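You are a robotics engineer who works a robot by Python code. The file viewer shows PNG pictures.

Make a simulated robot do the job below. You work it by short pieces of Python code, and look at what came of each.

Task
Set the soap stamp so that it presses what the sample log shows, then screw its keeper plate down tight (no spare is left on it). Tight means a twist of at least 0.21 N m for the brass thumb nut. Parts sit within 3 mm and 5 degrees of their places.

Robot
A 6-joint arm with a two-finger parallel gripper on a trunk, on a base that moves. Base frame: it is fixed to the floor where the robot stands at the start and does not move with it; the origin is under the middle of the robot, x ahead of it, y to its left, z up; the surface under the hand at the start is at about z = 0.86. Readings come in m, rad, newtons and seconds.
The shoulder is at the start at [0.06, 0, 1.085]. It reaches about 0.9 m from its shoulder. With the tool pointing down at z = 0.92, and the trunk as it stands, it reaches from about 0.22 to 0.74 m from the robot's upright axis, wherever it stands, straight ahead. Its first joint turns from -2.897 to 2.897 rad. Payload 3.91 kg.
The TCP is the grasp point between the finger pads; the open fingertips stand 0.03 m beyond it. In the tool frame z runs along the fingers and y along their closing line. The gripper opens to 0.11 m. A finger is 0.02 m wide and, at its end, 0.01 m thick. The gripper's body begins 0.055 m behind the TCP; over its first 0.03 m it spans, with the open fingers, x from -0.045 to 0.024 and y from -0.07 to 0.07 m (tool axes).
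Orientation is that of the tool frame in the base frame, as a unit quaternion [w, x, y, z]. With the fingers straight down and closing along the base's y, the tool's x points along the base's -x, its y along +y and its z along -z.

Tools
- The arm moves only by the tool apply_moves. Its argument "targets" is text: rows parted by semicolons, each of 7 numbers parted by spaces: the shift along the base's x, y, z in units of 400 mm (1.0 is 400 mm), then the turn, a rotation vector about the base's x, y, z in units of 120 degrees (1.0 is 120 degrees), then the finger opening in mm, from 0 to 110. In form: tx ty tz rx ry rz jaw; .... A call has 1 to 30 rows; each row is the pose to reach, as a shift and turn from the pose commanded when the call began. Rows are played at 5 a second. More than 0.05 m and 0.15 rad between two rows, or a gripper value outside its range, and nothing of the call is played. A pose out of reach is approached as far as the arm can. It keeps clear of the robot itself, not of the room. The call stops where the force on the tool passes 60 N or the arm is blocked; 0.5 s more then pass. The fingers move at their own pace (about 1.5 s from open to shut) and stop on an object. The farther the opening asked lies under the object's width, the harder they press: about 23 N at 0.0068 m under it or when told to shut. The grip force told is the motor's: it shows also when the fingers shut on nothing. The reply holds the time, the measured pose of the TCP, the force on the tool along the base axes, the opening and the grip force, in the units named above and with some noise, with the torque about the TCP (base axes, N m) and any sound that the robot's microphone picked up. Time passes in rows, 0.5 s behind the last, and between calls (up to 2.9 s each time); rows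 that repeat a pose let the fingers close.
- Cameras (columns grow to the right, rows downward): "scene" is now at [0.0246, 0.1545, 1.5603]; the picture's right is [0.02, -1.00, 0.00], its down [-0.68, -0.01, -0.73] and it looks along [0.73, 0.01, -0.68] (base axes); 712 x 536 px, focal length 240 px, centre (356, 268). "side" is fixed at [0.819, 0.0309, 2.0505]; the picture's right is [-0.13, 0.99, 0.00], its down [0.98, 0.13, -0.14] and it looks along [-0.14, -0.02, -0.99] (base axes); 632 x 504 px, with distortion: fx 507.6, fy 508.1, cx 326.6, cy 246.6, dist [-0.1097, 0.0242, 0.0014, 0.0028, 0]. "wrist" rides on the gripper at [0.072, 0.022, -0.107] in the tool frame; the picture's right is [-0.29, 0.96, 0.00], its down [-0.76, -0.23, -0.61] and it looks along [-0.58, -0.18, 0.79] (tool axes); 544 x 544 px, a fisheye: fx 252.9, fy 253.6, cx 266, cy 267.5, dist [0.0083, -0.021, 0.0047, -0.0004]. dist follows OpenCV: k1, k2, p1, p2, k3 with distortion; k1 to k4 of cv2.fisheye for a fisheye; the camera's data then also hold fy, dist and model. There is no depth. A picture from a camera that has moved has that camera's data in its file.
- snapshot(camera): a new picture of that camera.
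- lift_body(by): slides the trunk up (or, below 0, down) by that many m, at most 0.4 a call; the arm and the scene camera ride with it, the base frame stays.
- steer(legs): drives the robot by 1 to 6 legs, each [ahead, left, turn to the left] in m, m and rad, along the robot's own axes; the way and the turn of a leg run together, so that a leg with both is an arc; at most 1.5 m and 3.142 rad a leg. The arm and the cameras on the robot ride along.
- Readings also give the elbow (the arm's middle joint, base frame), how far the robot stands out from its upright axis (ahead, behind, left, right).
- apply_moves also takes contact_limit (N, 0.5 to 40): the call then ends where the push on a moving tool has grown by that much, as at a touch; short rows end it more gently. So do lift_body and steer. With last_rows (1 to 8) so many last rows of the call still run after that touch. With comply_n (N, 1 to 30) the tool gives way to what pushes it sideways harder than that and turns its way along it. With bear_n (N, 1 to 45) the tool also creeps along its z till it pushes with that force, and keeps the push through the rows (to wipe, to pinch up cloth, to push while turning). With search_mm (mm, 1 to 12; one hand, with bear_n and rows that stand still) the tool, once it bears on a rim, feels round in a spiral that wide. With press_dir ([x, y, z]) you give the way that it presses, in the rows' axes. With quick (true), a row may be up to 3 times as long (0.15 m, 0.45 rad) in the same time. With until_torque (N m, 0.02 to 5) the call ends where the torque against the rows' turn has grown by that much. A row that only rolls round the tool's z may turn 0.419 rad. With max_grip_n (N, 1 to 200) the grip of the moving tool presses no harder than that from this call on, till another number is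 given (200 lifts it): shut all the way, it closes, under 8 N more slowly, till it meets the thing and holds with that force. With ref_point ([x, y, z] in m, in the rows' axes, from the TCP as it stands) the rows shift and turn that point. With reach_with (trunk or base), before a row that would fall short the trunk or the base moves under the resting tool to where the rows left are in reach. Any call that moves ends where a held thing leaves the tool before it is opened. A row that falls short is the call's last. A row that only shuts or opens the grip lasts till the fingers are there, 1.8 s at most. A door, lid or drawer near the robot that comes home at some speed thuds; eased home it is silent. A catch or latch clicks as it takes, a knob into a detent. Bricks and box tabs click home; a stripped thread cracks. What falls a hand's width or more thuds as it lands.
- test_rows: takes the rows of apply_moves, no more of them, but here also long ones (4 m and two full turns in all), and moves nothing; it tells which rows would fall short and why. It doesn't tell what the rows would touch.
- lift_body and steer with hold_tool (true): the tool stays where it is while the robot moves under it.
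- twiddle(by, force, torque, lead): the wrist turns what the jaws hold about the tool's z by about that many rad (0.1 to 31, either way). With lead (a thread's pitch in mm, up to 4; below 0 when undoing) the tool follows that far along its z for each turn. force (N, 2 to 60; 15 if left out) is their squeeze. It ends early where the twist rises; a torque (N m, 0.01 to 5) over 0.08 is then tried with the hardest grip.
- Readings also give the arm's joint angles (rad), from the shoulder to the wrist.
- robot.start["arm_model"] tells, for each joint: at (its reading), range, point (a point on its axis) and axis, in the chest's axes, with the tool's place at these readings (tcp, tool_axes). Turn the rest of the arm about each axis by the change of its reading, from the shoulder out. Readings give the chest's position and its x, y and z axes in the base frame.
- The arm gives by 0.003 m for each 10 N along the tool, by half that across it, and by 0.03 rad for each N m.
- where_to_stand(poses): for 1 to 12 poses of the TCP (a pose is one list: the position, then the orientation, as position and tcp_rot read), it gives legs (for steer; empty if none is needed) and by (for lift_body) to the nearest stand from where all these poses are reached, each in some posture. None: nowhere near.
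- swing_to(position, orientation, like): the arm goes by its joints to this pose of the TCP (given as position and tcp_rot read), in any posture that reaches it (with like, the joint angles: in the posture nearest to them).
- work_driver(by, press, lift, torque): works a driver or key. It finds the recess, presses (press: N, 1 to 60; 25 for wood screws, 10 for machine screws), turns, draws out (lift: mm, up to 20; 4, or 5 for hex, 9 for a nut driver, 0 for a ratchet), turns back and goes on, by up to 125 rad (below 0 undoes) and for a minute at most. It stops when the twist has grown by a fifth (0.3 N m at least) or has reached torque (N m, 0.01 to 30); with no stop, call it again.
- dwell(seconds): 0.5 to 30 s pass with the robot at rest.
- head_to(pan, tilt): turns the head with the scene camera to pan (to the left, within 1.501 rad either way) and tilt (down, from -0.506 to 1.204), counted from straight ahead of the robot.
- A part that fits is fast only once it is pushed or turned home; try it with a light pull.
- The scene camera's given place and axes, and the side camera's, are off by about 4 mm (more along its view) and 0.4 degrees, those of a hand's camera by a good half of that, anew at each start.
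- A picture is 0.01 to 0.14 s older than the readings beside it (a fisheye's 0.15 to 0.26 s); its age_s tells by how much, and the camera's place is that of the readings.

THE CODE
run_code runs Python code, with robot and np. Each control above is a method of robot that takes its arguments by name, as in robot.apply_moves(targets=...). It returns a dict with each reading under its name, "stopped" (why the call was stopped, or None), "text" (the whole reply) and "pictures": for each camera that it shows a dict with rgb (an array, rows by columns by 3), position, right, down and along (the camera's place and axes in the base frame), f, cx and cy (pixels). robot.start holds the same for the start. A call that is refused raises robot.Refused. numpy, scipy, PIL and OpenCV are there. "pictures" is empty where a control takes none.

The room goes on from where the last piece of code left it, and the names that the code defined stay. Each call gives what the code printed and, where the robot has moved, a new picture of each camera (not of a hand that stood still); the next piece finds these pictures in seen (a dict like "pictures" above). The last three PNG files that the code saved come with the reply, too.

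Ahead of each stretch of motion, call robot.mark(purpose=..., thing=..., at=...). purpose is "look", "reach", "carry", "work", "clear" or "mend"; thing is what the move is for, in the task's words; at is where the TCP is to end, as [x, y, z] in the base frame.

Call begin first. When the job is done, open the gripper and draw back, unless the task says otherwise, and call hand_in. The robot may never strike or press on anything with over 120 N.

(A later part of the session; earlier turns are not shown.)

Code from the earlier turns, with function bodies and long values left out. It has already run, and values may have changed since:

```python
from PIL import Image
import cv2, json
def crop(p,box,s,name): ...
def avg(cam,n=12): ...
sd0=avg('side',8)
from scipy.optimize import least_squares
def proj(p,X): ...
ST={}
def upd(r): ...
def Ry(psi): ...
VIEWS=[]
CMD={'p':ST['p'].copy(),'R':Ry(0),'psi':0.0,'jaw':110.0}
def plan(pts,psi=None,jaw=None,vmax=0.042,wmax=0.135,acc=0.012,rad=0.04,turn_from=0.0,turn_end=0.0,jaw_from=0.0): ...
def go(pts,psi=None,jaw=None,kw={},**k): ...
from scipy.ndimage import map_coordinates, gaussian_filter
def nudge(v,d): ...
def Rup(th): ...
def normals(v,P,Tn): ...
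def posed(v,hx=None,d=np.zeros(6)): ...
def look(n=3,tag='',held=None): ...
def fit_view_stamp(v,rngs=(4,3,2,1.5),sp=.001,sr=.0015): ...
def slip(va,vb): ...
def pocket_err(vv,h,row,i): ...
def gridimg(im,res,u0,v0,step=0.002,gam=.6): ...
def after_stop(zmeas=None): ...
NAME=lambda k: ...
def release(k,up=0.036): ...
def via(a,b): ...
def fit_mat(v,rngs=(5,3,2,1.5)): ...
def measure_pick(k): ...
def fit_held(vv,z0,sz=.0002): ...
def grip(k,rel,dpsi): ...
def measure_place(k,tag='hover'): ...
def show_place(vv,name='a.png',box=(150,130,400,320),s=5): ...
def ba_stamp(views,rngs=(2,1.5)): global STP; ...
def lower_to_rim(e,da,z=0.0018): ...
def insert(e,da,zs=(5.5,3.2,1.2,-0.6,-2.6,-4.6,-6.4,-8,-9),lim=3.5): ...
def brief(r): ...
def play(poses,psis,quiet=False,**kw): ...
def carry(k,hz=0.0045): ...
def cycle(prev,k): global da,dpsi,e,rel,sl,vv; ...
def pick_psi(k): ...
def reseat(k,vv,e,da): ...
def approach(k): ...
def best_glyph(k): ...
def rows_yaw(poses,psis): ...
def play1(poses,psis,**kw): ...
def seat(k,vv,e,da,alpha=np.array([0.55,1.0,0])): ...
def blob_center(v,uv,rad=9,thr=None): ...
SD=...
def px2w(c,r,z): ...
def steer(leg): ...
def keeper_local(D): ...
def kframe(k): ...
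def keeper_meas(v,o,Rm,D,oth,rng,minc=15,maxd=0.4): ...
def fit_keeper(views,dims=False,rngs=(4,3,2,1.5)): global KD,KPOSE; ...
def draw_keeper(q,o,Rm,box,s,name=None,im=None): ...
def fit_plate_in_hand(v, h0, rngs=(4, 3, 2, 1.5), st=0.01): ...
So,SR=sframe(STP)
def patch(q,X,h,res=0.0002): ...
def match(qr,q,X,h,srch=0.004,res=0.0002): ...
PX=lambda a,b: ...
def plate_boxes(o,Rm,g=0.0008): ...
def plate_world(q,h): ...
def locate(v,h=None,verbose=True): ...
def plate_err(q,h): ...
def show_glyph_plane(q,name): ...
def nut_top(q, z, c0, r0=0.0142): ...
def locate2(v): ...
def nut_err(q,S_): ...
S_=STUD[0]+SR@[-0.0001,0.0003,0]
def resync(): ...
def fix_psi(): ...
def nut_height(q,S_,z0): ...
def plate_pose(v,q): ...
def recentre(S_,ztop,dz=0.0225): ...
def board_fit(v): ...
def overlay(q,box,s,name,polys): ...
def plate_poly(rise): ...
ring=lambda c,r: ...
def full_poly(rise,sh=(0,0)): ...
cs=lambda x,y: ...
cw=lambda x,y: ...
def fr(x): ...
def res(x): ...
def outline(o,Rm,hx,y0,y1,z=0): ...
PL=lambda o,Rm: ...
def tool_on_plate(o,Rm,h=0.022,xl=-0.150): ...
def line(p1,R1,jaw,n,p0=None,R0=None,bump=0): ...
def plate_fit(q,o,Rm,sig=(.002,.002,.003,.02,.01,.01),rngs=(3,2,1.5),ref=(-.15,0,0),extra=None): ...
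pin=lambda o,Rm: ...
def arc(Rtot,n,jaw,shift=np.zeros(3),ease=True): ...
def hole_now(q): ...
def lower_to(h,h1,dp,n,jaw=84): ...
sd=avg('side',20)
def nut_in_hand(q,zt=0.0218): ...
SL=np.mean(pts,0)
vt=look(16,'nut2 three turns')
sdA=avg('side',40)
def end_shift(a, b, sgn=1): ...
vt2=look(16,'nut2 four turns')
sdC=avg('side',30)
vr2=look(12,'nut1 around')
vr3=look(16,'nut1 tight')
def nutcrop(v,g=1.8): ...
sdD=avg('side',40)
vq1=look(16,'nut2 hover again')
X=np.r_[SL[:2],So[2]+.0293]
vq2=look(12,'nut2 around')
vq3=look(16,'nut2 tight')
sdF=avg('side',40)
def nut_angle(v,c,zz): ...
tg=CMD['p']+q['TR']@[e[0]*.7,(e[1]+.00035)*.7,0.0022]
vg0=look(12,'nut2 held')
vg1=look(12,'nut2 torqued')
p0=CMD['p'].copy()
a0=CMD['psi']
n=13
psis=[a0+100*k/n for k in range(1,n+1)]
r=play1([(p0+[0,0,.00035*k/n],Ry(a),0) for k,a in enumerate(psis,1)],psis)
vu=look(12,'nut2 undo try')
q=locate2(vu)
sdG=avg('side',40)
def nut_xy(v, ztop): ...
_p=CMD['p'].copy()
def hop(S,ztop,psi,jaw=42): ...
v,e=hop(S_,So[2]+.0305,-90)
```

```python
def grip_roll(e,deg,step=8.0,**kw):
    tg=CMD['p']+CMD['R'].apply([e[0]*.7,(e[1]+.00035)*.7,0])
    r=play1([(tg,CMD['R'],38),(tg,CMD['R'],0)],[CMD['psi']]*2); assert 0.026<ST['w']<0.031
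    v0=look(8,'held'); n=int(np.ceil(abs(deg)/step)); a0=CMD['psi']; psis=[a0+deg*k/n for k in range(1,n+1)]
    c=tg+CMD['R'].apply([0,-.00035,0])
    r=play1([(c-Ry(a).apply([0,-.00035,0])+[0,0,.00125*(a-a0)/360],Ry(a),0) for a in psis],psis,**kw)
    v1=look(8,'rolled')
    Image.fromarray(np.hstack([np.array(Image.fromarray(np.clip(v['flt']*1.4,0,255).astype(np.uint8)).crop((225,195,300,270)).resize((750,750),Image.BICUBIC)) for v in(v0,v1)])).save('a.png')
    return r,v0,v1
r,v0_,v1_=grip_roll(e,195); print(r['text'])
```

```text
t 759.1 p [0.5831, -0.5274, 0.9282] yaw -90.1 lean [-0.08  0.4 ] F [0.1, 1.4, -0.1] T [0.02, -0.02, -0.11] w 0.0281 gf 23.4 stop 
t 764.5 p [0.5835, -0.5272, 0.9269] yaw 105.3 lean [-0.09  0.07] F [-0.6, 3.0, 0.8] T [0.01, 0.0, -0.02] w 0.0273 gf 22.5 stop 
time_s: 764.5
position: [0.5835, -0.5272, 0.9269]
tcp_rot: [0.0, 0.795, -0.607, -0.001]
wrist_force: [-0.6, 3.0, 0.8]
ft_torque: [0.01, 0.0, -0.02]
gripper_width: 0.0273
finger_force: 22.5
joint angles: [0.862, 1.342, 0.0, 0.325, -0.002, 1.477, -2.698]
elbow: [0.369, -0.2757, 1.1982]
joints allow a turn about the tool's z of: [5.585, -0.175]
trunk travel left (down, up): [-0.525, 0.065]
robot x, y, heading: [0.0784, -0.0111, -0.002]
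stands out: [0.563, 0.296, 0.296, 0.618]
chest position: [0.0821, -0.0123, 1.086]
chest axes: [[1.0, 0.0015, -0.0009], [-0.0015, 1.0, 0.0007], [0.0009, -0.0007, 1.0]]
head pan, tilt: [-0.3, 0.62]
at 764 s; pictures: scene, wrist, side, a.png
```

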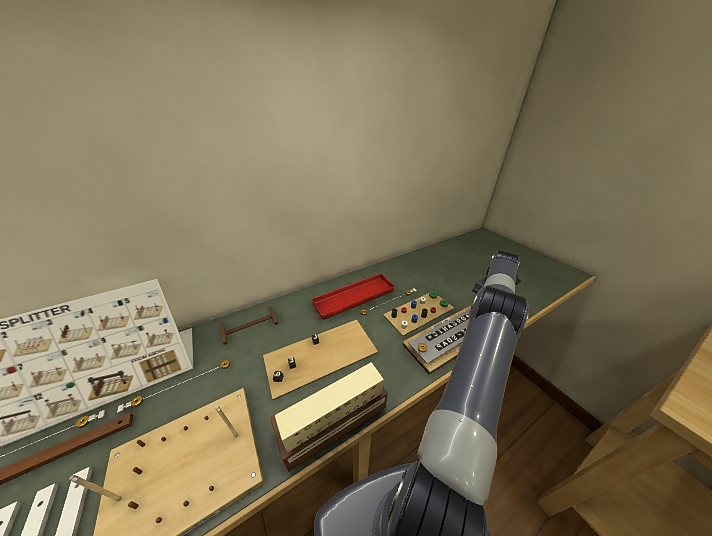

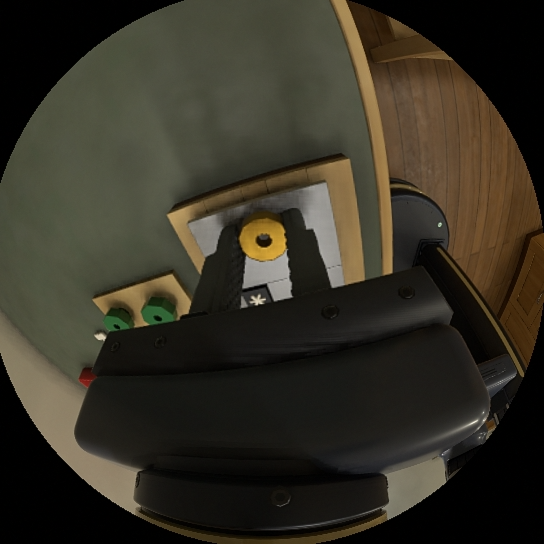

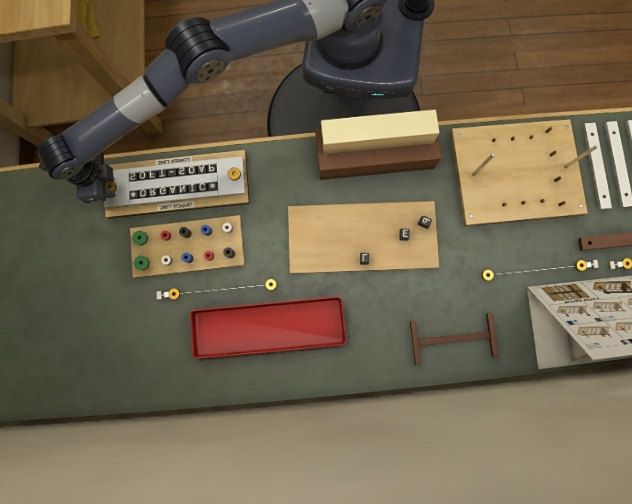

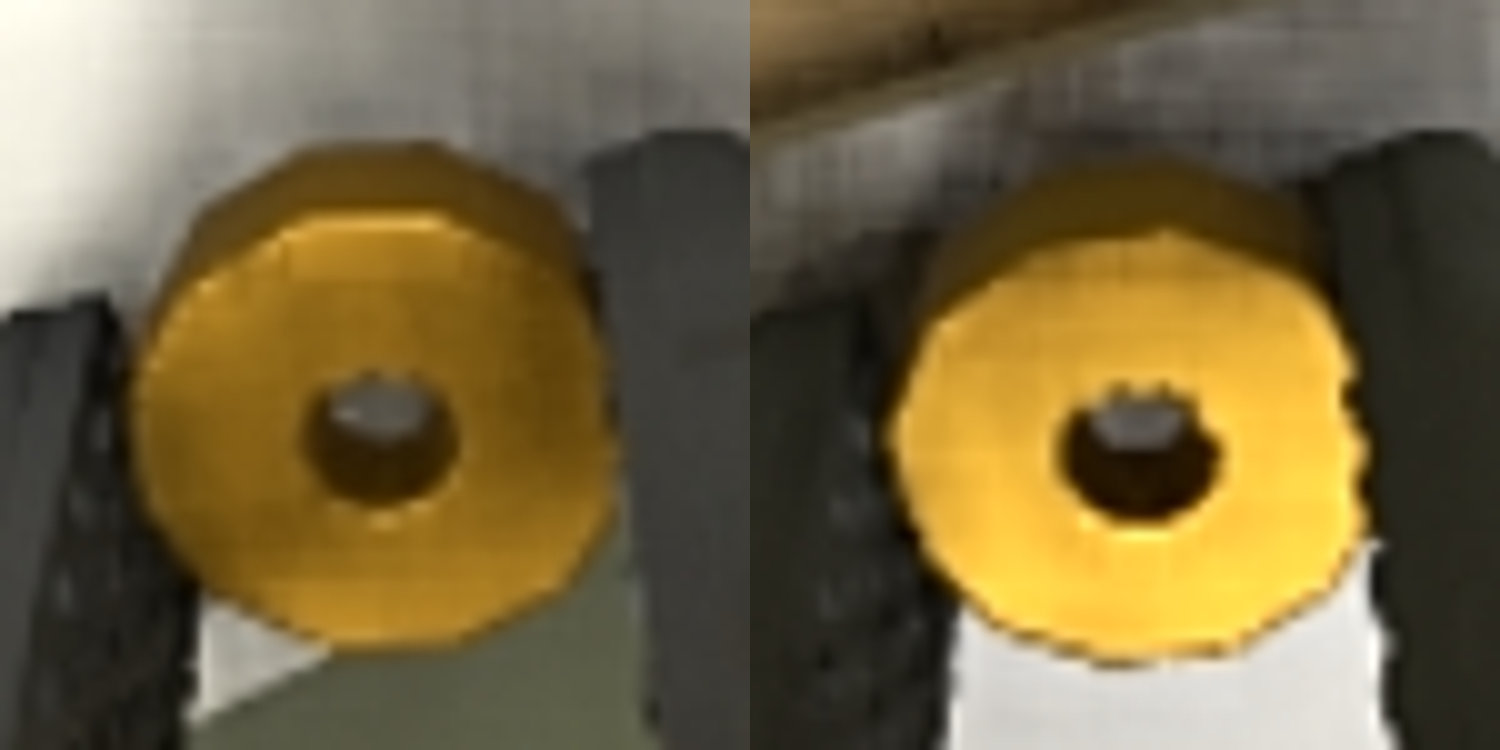

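```python
robot.mark(purpose="mend",thing="brass thumb nut",at=[float(v) for v in np.r_[SL[:2],So[2]+.0293+.021]])
v,e=hop(SL,So[2]+.0293,10); print(ST['r']['joint angles'])
sdH=avg('side',40); print('A->H'); end_shift(sdA,sdH)
assert np.hypot(e[0],e[1])<0.003
r,v0_,v1_=grip_roll(e,100)
sdI=avg('side',40); print('A->I'); end_shift(sdA,sdI)
```

```text
t 765.0 p [0.5835, -0.5277, 0.9274] yaw 105.3 lean [-0.18  0.14] F [0.2, -0.7, -0.2] T [0.02, -0.03, -0.04] w 0.0423 gf 0.0 stop 
t 769.2 p [0.5139, -0.2357, 0.9427] yaw 10.0 lean [-0.01  0.11] F [-0.4, -1.0, -0.4] T [0.0, -0.01, 0.0] w 0.0423 gf 0.1 stop 
nut in tool [ 0.73  0.2  35.36] 44
t 770.3 p [0.5129, -0.2371, 0.9277] yaw 10.0 lean [-0.02  0.23] F [0.5, 0.3, -0.4] T [0.0, -0.03, 0.04] w 0.0423 gf 0.1 stop 
nut in tool [-0.35  1.1  20.86] 44
[0.546, 0.695, 0.0, 1.625, 0.002, 0.824, -0.721]
A->H
px: end 0.270 near 0.021 far -0.070 seam 0.038 per mm rise [0.191 0.133 0.106 0.131] rise mm 0.73
t 770.9 p [0.5134, -0.2347, 0.9298] yaw 10.0 lean [-0.02  0.23] F [0.6, 3.1, 0.9] T [0.04, -0.02, 0.05] w 0.0282 gf 23.4 stop 
t 773.9 p [0.5136, -0.2348, 0.9284] yaw 110.2 lean [-0.07 -0.09] F [0.6, 0.8, 3.7] T [0.01, -0.01, -0.06] w 0.0271 gf 22.9 stop 
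A->I
px: end 0.142 near 0.430 far 0.350 seam 0.024 per mm rise [0.191 0.133 0.106 0.131] rise mm 1.28
at 774 s; pictures: scene, wrist, side, a.png
```

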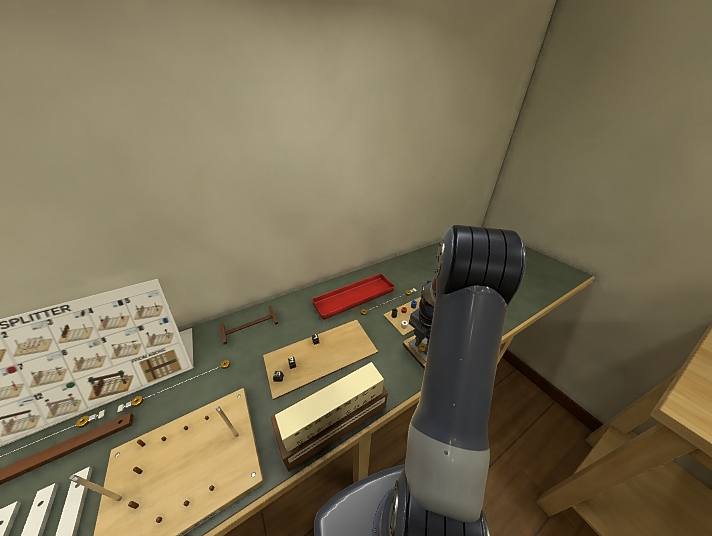

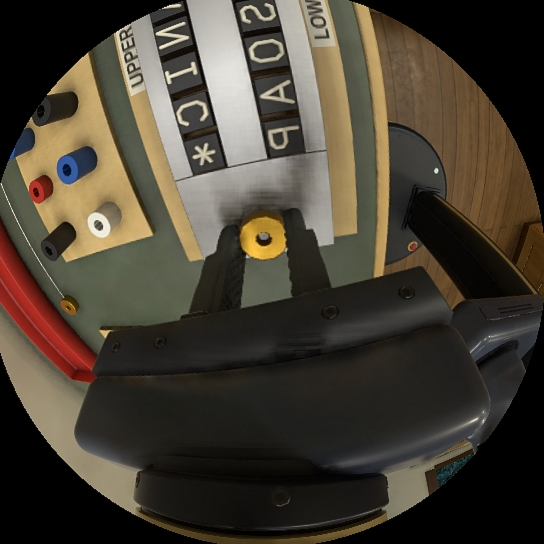

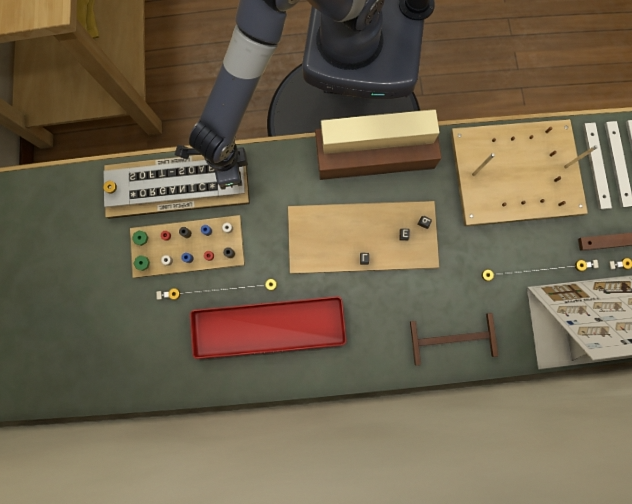

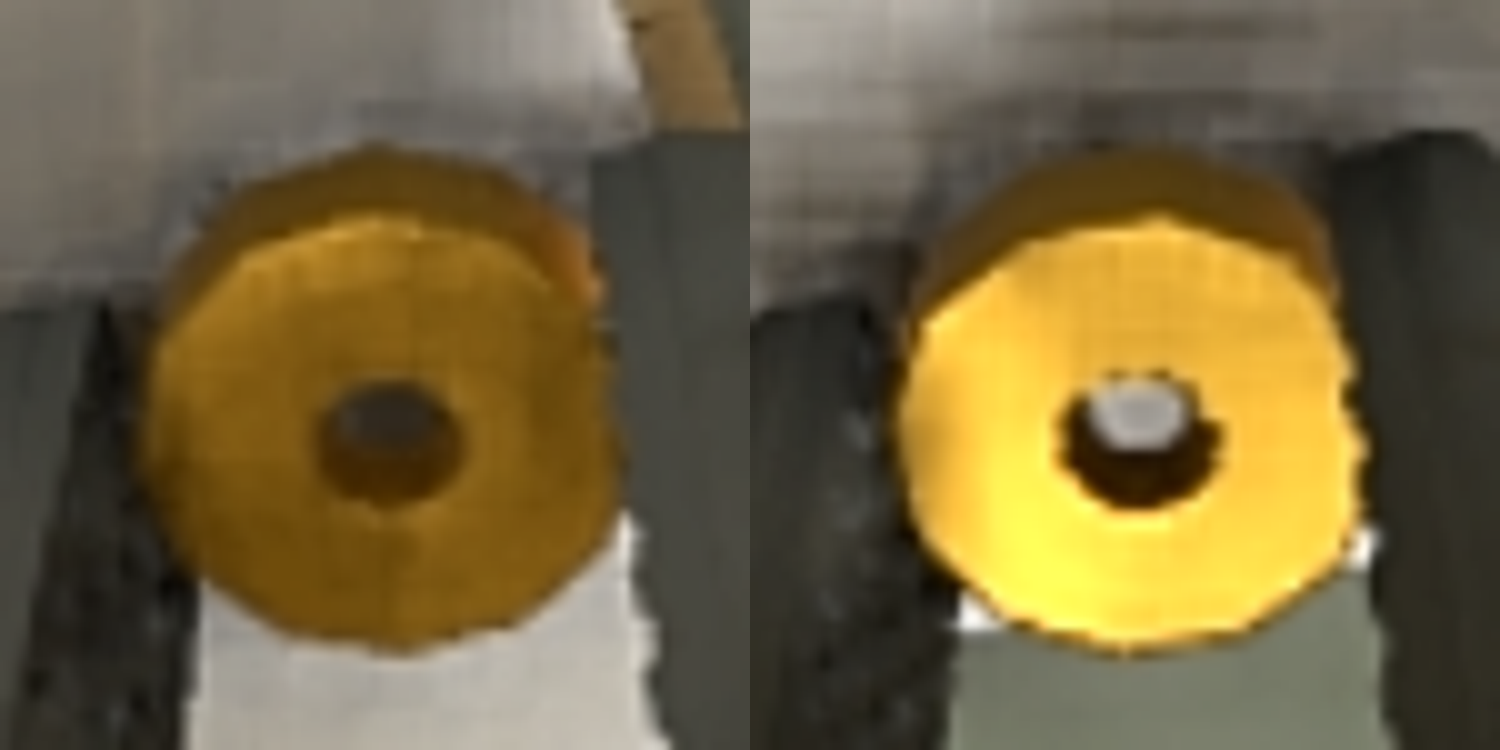

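```python
def edge_d(a,b,L,T):
    qs=nudge(a,SD); P=So+np.array(L)@SR.T; Tn=np.array(T,float)@SR.T; uv,n,ln=normals(qs,P,Tn); s=np.arange(-2,2.01,.5); out=[]
    A=a['flt']@[.4,.5,.1]; Bm=b['flt']@[.4,.5,.1]
    for i in range(len(P)):
        f=lambda I,d:map_coordinates(I,[uv[i,1]+(s+d)*n[i,1],uv[i,0]+(s+d)*n[i,0]],order=3)
        pa=f(A,0); g=(f(A,.1)-f(A,-.1))/.2; pb=f(Bm,0); c,res,_,_=np.linalg.lstsq(np.c_[-g,pa,np.ones(len(s))],pb,rcond=None); out.append((c[0]/max(c[1],.3),c[1],np.sqrt(res[0]/len(s))))
    return np.array(out),((proj(qs,P+SR[:,0]*1e-3)-uv)*n).sum(1).mean()
ys=np.linspace(-.042,.042,15)
for nm,b in(('D',sdD),('C',sdC),('H',sdH),('I',sdI)):
    for x_ in(-.1702,.1702):
        o_,sx=edge_d(sd,b,[[x_,y,.0149] for y in ys],[[0,1,0]]*len(ys)); print(nm,x_,'px/mm %.2f'%sx,np.round(np.where((o_[:,2]<3)&(o_[:,1]>.5),o_[:,0],np.nan),2))
crop(sdI,(90,135,280,230),7,'b.png')
q=locate2(v1_); plate_pose(v1_,q)
```

```text
D -0.1702 px/mm 0.42 [0.01 0.06 0.04 0.01 0.02 0.09 0.18 0.26 0.19 0.2  0.11 0.08 0.07 0.15 0.07]
D 0.1702 px/mm 0.40 [nan nan nan nan nan nan nan nan nan nan nan nan nan nan nan]
C -0.1702 px/mm 0.42 [ 0.02  0.03  0.03  0.02  0.09  0.06  0.15  0.21  0.15  0.07  0.04   nan  0.02  0.08 -0.1 ]
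C 0.1702 px/mm 0.40 [nan nan nan nan nan nan nan nan nan nan nan nan nan nan nan]
H -0.1702 px/mm 0.42 [  nan   nan   nan   nan   nan   nan   nan   nan   nan   nan -0.24 -0.03 -0.02  0.08 -0.04]
H 0.1702 px/mm 0.40 [ 0.13  0.28   nan   nan   nan   nan  0.05 -0.     nan  0.08  0.08  0.11   nan   nan   nan]
I -0.1702 px/mm 0.42 [nan nan nan nan nan nan nan nan nan nan nan nan nan nan nan]
I 0.1702 px/mm 0.40 [ 0.01  0.02  0.13  0.02 -0.01  0.1   0.05  0.     nan  0.03  0.03  0.11   nan  0.28  0.35]
d [  0.49  -0.3   -0.04   0.04   0.25 -22.69] sd [0.14 0.3  0.13] edge pts 31 marks [] med 0.20 tc [ 0.4 -1.8  0. ]
plate holes [array([-152.5,    0.5,   13.7]), array([147.4,  -1.1,  16.9])] 126
at 774 s; pictures: b.png
```

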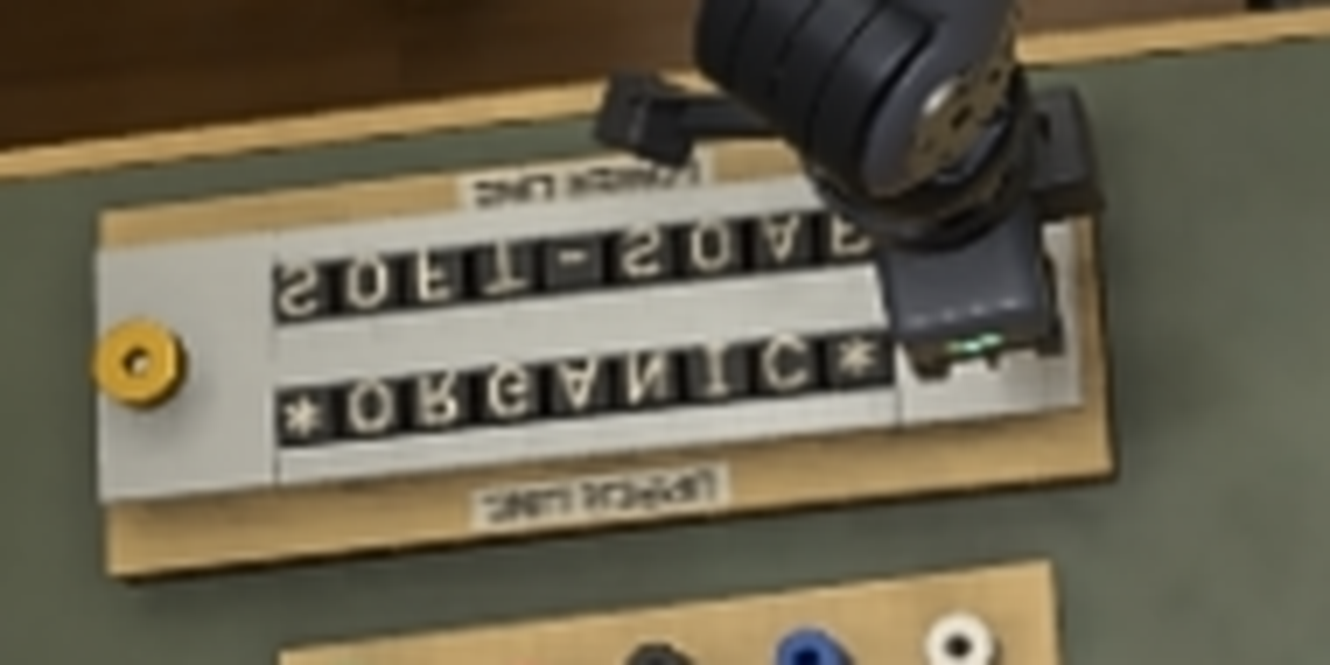

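```python
def depth(v):
    f=v['flt']; L=f.mean(2); ch=(f[...,0]-f[...,2])/(f[...,0]+f[...,2]+20)
    # column through the hole's middle
    sub=f[222:254,250:278,0]; ref=np.median(sub); m=(sub<0.72*ref)|(ch[222:254,250:278]<0.3); yy,xx=np.nonzero(m); cx=250+np.median(xx)
    ys=np.arange(226,252,.05); pr=lambda I:np.mean([map_coordinates(I,[ys,0*ys+cx+d],order=1) for d in(-1,0,1)],0)
    Bc,Rc=pr(f[...,2]),pr(f[...,0]); k0=np.argmax(Bc); k=k0+np.argmax(Bc[k0:]<(Bc[k0]+Bc[k0:].min())/2); kd=k+np.argmin(Rc[k:k+120]); top=np.median(Rc[-40:]); k2=kd+np.argmax(Rc[kd:]>(Rc[kd]+top)/2)
    return round(ys[k2]-ys[k],2),round(Bc[k0]),round(top)
vI=look(24,'nut2 backed')
for nm,v in(('n2 30.5',vt),('n2 29.25',vt2),('n2 vq3',vq3),('n2 vg0',vg0),('n2 vu',vu),('n2 before undo',v0_),('n2 now',vI),('n1 six',VIEWS[102]),('n1 vr2',vr2),('n1 tight',vr3)): print(nm,depth(v))
```

```text
n2 30.5 (np.float64(6.35), 121, 193)
n2 29.25 (np.float64(5.3), 123, 187)
n2 vq3 (np.float64(4.95), 26, 85)
n2 vg0 (np.float64(4.75), 28, 60)
n2 vu (np.float64(2.55), 51, 126)
n2 before undo (np.float64(5.15), 23, 78)
n2 now (np.float64(6.1), 113, 213)
n1 six (np.float64(4.65), 102, 149)
n1 vr2 (np.float64(6.3), 23, 72)
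n1 tight (np.float64(6.1), 33, 74)
at 774 s; pictures: none, as the robot has not moved
```

```python
robot.mark(purpose="reach",thing="brass thumb nut",at=[float(v) for v in np.r_[S_[:2],So[2]+.031+.021]])
v,e=hop(S_,So[2]+.031,100); print(ST['r']['joint angles'])
sdJ=avg('side',30)
assert np.hypot(e[0],e[1])<0.003
robot.mark(purpose="work",thing="brass thumb nut",at=[float(v) for v in np.r_[S_[:2],So[2]+.0295+.021]])
r,v0_,v1_=grip_roll(e,-240,until_torque=0.2); print(r['joint angles'],depth(v0_),depth(v1_))
q=locate2(v1_); plate_pose(v1_,q)
```

```text
t 774.5 p [0.5152, -0.2347, 0.9264] yaw 110.4 lean [-0.07 -0.09] F [0.6, 0.2, -0.3] T [0.0, 0.0, -0.03] w 0.0424 gf 0.1 stop 
t 777.9 p [0.5841, -0.5281, 0.9405] yaw 100.2 lean [-0.16 -0.01] F [0.2, 0.4, -0.6] T [-0.01, -0.03, -0.01] w 0.0424 gf 0.0 stop 
nut in tool [-2.51 -0.4  33.41] 44
t 778.9 p [0.5827, -0.5258, 0.9293] yaw 100.2 lean [-0.18  0.15] F [0.6, 0.4, -0.2] T [0.01, 0.0, 0.03] w 0.0424 gf 0.1 stop 
nut in tool [ 0.08 -0.48 20.81] 44
[0.862, 1.335, 0.0, 0.339, -0.002, 1.471, -2.609]
t 779.8 p [0.5837, -0.5265, 0.9289] yaw 100.1 lean [0.15 0.18] F [0.9, 0.4, 0.3] T [0.03, -0.01, -0.02] w 0.0269 gf 23.4 stop 
t 786.2 p [0.5844, -0.5251, 0.9272] yaw -139.9 lean [0.07 0.15] F [0.4, 2.7, -0.1] T [-0.01, -0.03, 0.05] w 0.0269 gf 23.1 stop 
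[0.862, 1.339, 0.0, 0.335, 0.002, 1.47, 1.581] (np.float64(3.3), 88, 199) (np.float64(7.0), 117, 239)
d [ 0.77 -0.97  0.79  1.19  5.04 37.61] sd [0.19 0.16 0.2 ] edge pts 35 marks ['labelU', 'labelU', 'labelU'] med 0.44 tc [ 0.9 -1.4 -0.9]
plate holes [array([-150. ,    1.7,   16.3]), array([150. ,  -0.9,  16.4])] 192
at 786 s; pictures: scene, wrist, side, a.png
```

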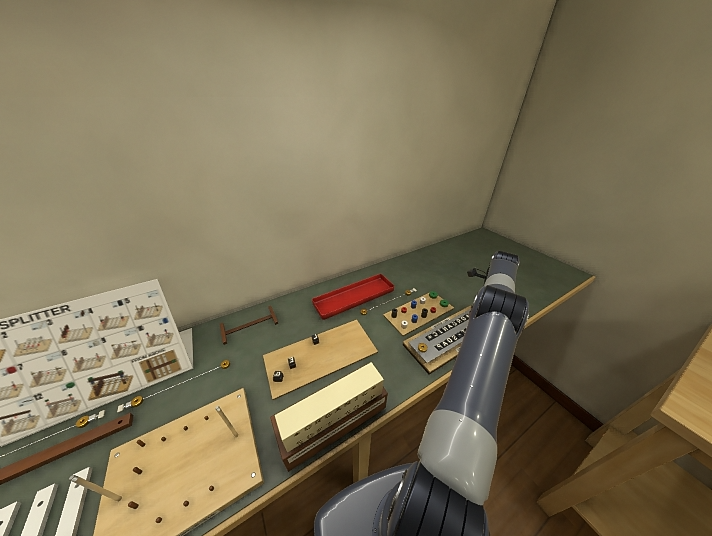

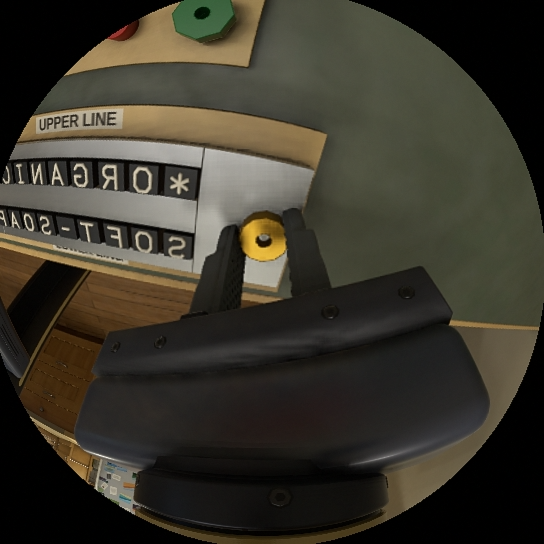

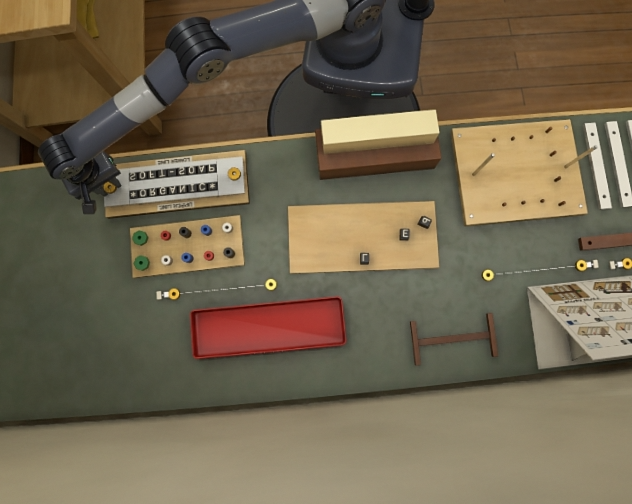

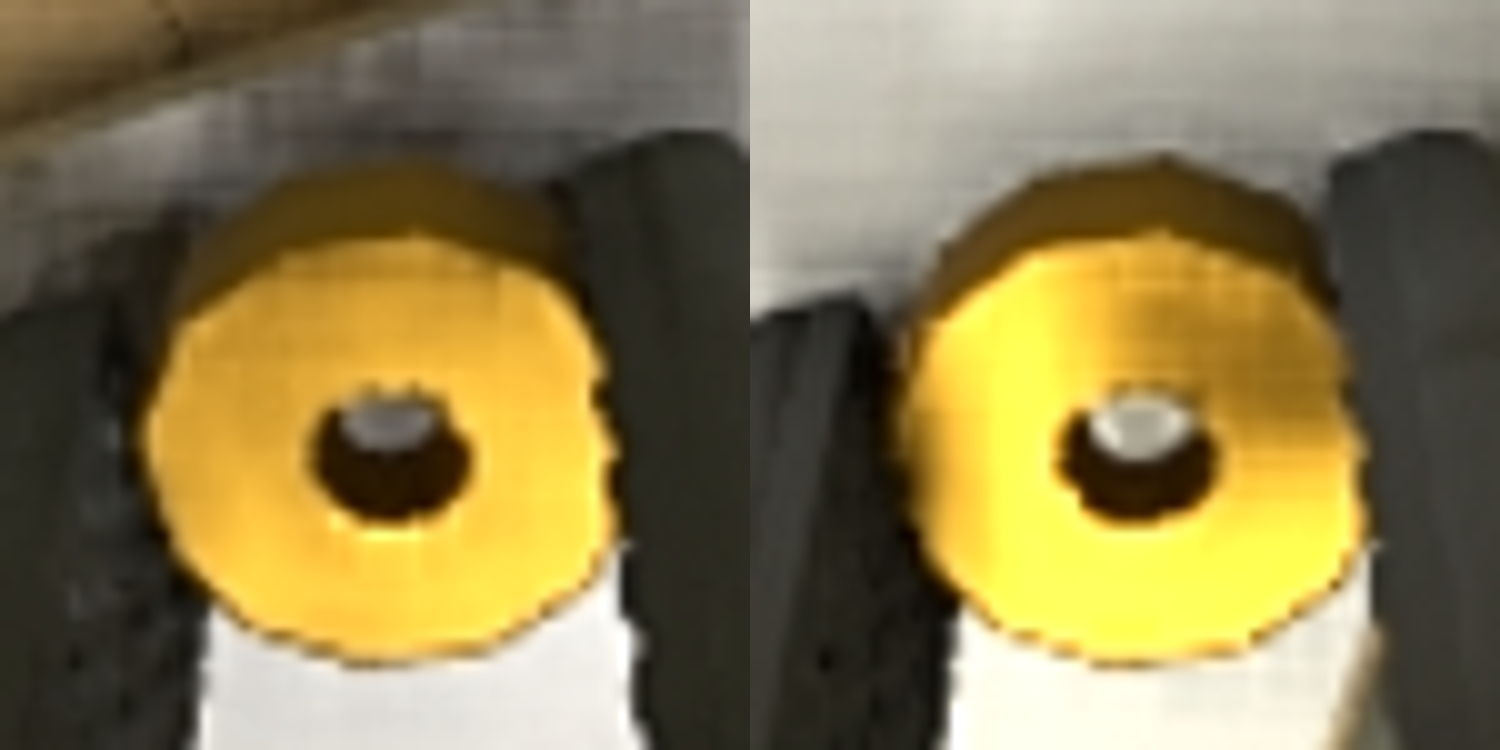

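```python
r=upd(robot.twiddle(by=8,force=15,torque=0.3,lead=1.25)); print(r['text']); resync(); fix_psi()
vK=look(16,'nut1 tight 2'); q=locate2(vK); plate_pose(vK,q); print(depth(vK)); nut_angle(vK,S_,So[2]+.0295)
sdK=avg('side',30)
Image.fromarray(np.hstack([nutcrop(v,g) for v,g in((vr3,1.8),(v1_,1),(vK,1.3))])).save('a.png')
```

```text
time_s: 808.8
position: [0.5837, -0.5268, 0.9273]
tcp_rot: [0.0, 0.777, 0.63, -0.002]
wrist_force: [0.2, 0.4, 0.5]
mean force: [0.16, -0.2, -0.27]
ft_torque: [0.01, -0.01, -0.01]
gripper_width: 0.0424
finger_force: 0.0
joint angles: [0.86, 1.337, 0.0, 0.34, -0.003, 1.464, 0.92]
elbow: [0.3667, -0.2756, 1.1969]
trunk travel left (down, up): [-0.525, 0.065]
robot x, y, heading: [0.0784, -0.0111, -0.002]
stands out: [0.562, 0.296, 0.296, 0.57]
chest position: [0.0818, -0.0117, 1.0853]
chest axes: [[1.0, 0.0015, -0.0009], [-0.0015, 1.0, 0.0009], [0.0009, -0.0009, 1.0]]
head pan, tilt: [-0.3, 0.62]
fingers rolled: 2.461
strokes: 3
stopped: the twist at the wrist rose to the torque asked for
d [ 0.94  0.9  -0.14  0.69  0.37 -1.11] sd [0.1  0.12 0.13] edge pts 30 marks ['labelU', 'labelU'] med 0.21 tc [ 0.9  0.9 -0.1]
plate holes [array([-150. ,    0.5,   15.2]), array([150. ,  -0.9,  15.3])] 143
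(np.float64(5.55), 110, 171)
r 14.67 amp 0.14 vertex -11.3
at 809 s; pictures: scene, wrist, side, a.png
```

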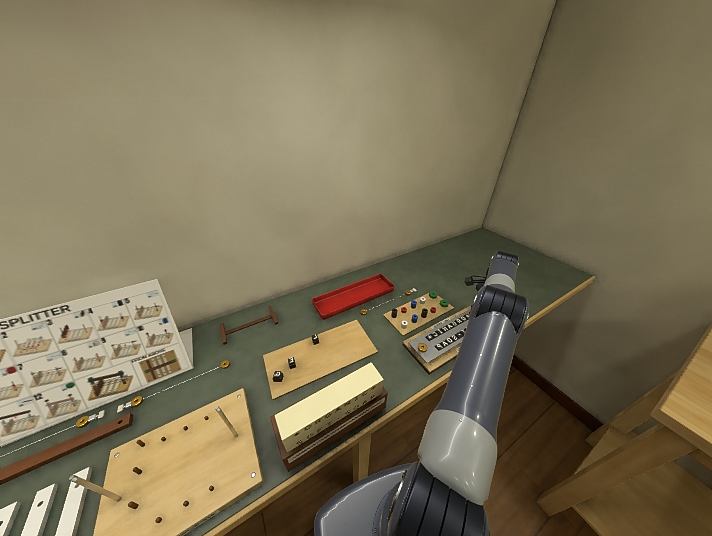

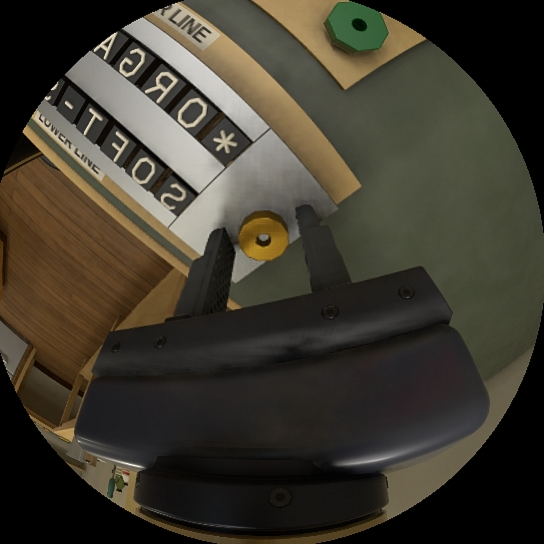

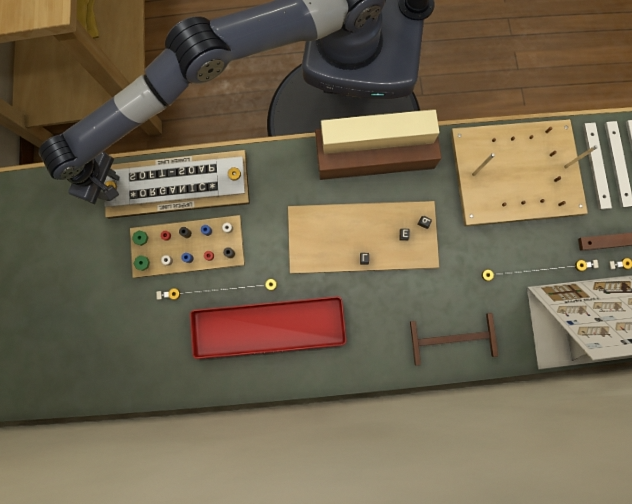

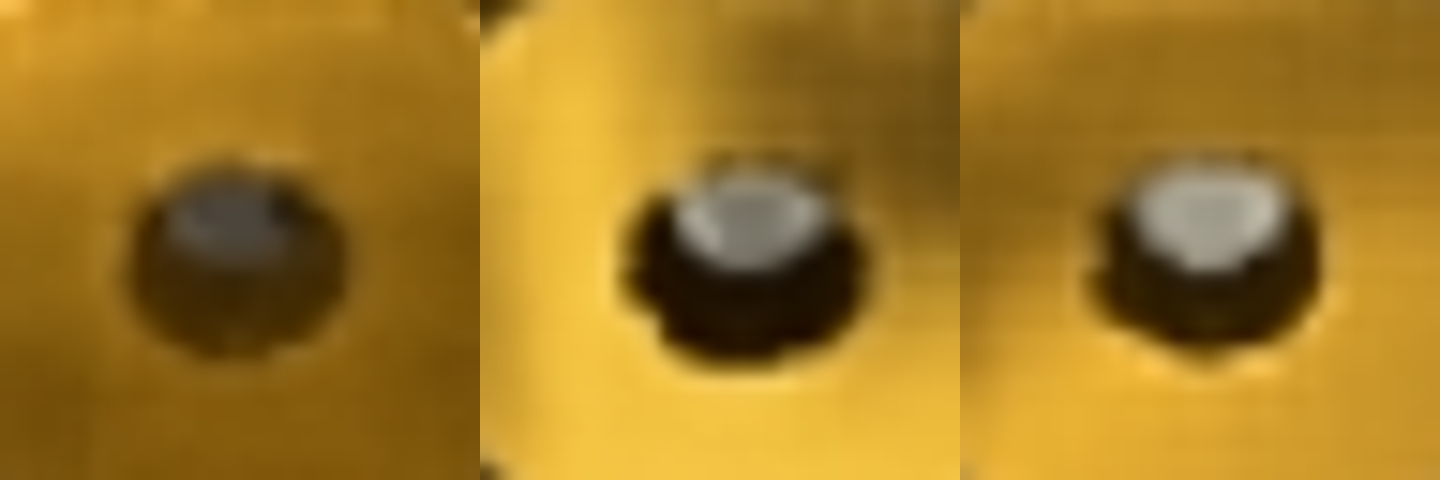

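```python
robot.mark(purpose="reach",thing="brass thumb nut",at=[float(v) for v in np.r_[SL[:2],So[2]+.0296+.021]])
v,e=hop(SL,So[2]+.0296,-50); locate2(v); nut_angle(v,SL,So[2]+.0296); vL0=v
sdL=avg('side',40); print('A->L'); end_shift(sdA,sdL)
assert np.hypot(e[0],e[1])<0.003
if np.hypot(e[0],e[1]+.00035)>0.0012:
    r=play([(CMD['p']+CMD['R'].apply([e[0]*.7,(e[1]+.00035)*.7,0]),CMD['R'],42)],[CMD['psi']])
robot.mark(purpose="work",thing="brass thumb nut",at=[float(v) for v in CMD['p']])
r=upd(robot.twiddle(by=5,force=15,torque=0.3,lead=1.25)); print(r['text']); resync(); fix_psi()
vL=look(16,'nut2 tight 2'); q=locate2(vL); plate_pose(vL,q); print(depth(vL)); nut_angle(vL,SL,So[2]+.0295)
sdM=avg('side',40); print('A->M'); end_shift(sdA,sdM); print('L->M'); end_shift(sdL,sdM)
```

```text
t 812.1 p [0.5178, -0.234, 0.9432] yaw -50.4 lean [0. 0.] F [-0.7, 0.1, 0.0] T [0.01, 0.01, 0.0] w 0.0424 gf 0.1 stop 
nut in tool [ 0.98 -3.84 35.46] 44
t 813.3 p [0.5144, -0.2347, 0.9272] yaw -50.4 lean [0. 0.] F [0.1, -0.2, 0.7] T [-0.02, 0.01, 0.02] w 0.0424 gf 0.1 stop 
nut in tool [ 0.7  -0.   20.46] 44
d [ 0.42  0.29  1.09  0.07 -0.03  0.15] sd [0.12 0.19 0.19] edge pts 23 marks [] med 0.24 tc [2.4 0.9 0. ]
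r 14.38 amp 0.18 vertex 0.1
A->L
px: end -0.034 near 0.344 far 0.277 seam 0.012 per mm rise [0.191 0.133 0.106 0.131] rise mm 0.58
time_s: 838.6
position: [0.5147, -0.2345, 0.9268]
tcp_rot: [0.003, -0.137, 0.991, -0.002]
wrist_force: [1.0, -0.3, 0.4]
mean force: [-0.17, -0.24, 0.04]
ft_torque: [-0.03, 0.01, 0.01]
gripper_width: 0.046
finger_force: 0.0
joint angles: [0.541, 0.689, 0.0, 1.634, 0.003, 0.813, -0.815]
elbow: [0.3164, -0.1165, 1.3822]
trunk travel left (down, up): [-0.525, 0.065]
robot x, y, heading: [0.0784, -0.0111, -0.002]
stands out: [0.491, 0.296, 0.296, 0.296]
chest position: [0.0816, -0.0115, 1.0848]
chest axes: [[1.0, 0.0015, -0.0007], [-0.0015, 1.0, 0.0001], [0.0007, -0.0001, 1.0]]
head pan, tilt: [-0.3, 0.62]
fingers rolled: 3.054
strokes: 4
stopped: the twist at the wrist rose to the torque asked for
d [-0.7   0.67  0.77  1.39 -2.07 -2.01] sd [0.21 0.12 0.27] edge pts 42 marks ['labelL', 'labelL'] med 0.17 tc [-0.7  0.7  0.8]
plate holes [array([-150.1,    0.7,   16.4]), array([149.9,  -1.5,  16.4])] 222
(np.float64(5.8), 32, 100)
r 14.65 amp 0.14 vertex -1.7
A->M
px: end -0.034 near 0.369 far 0.275 seam 0.009 per mm rise [0.191 0.133 0.106 0.131] rise mm 0.59
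L->M
px: end 0.000 near 0.019 far -0.002 seam -0.003 per mm rise [0.191 0.133 0.106 0.131] rise mm 0.00
at 839 s; pictures: scene, wrist, side
```

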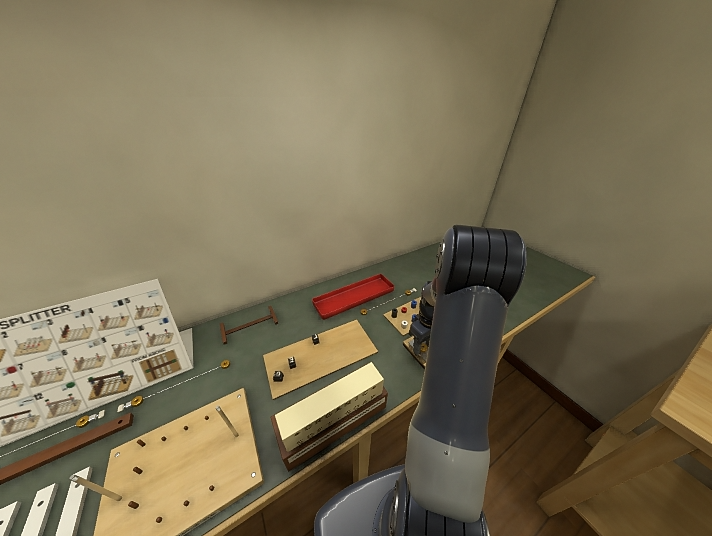

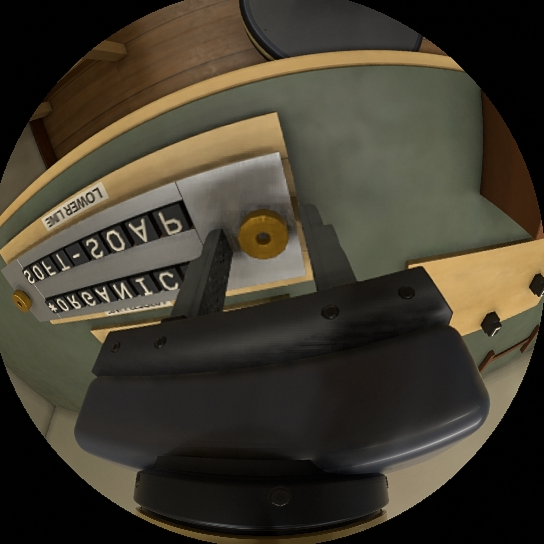

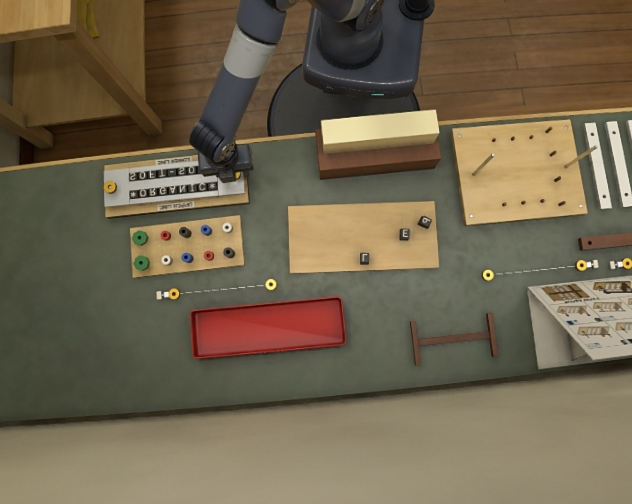

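```python
assert ST['w']>0.04
p0=CMD['p'].copy(); tgt=np.array([0.53,-0.11,1.04])
robot.mark(purpose="clear",thing="soap stamp",at=[float(v) for v in tgt])
r=go([p0+[0,0,0.075],tgt],jaw=60,rad=0.03,jaw_from=0.04)
sdZ=avg('side',40); qs=nudge(sdZ,SD)
def stamp_view(q,z,res=0.0003,mirror=False):
    xs=np.arange(-.19,.19,res); ys=np.arange(.075,-.075,-res); Xg,Yg=np.meshgrid(xs,ys); P=So+np.c_[Xg.ravel(),Yg.ravel(),np.full(Xg.size,z)]@SR.T
    uv=proj(q,P).reshape(Xg.shape+(2,)).astype(np.float32); im=cv2.remap(q['rgb'],uv[...,0],uv[...,1],cv2.INTER_CUBIC); return im[:,::-1] if mirror else im
vZ=look(16,'final'); qz=posed(vZ)
Image.fromarray(np.vstack([stamp_view(qs,.0207,mirror=True),stamp_view(qz,.0207,mirror=True)])).save('a.png')
Image.fromarray(np.hstack([sd0['rgb'],sdZ['rgb']])).save('b.png')
scZ=avg('scene',20); crop(scZ,(255,350,405,480),8,'c.png')
```

```text
t 840.7 p [0.5286, -0.1082, 1.0415] yaw 15.7 lean [ 0.26 -0.2 ] F [-0.6, 0.8, 0.1] T [0.01, 0.0, 0.03] w 0.0601 gf 0.0 stop
at 841 s; pictures: scene, wrist, side, a.png, b.png, c.png
```

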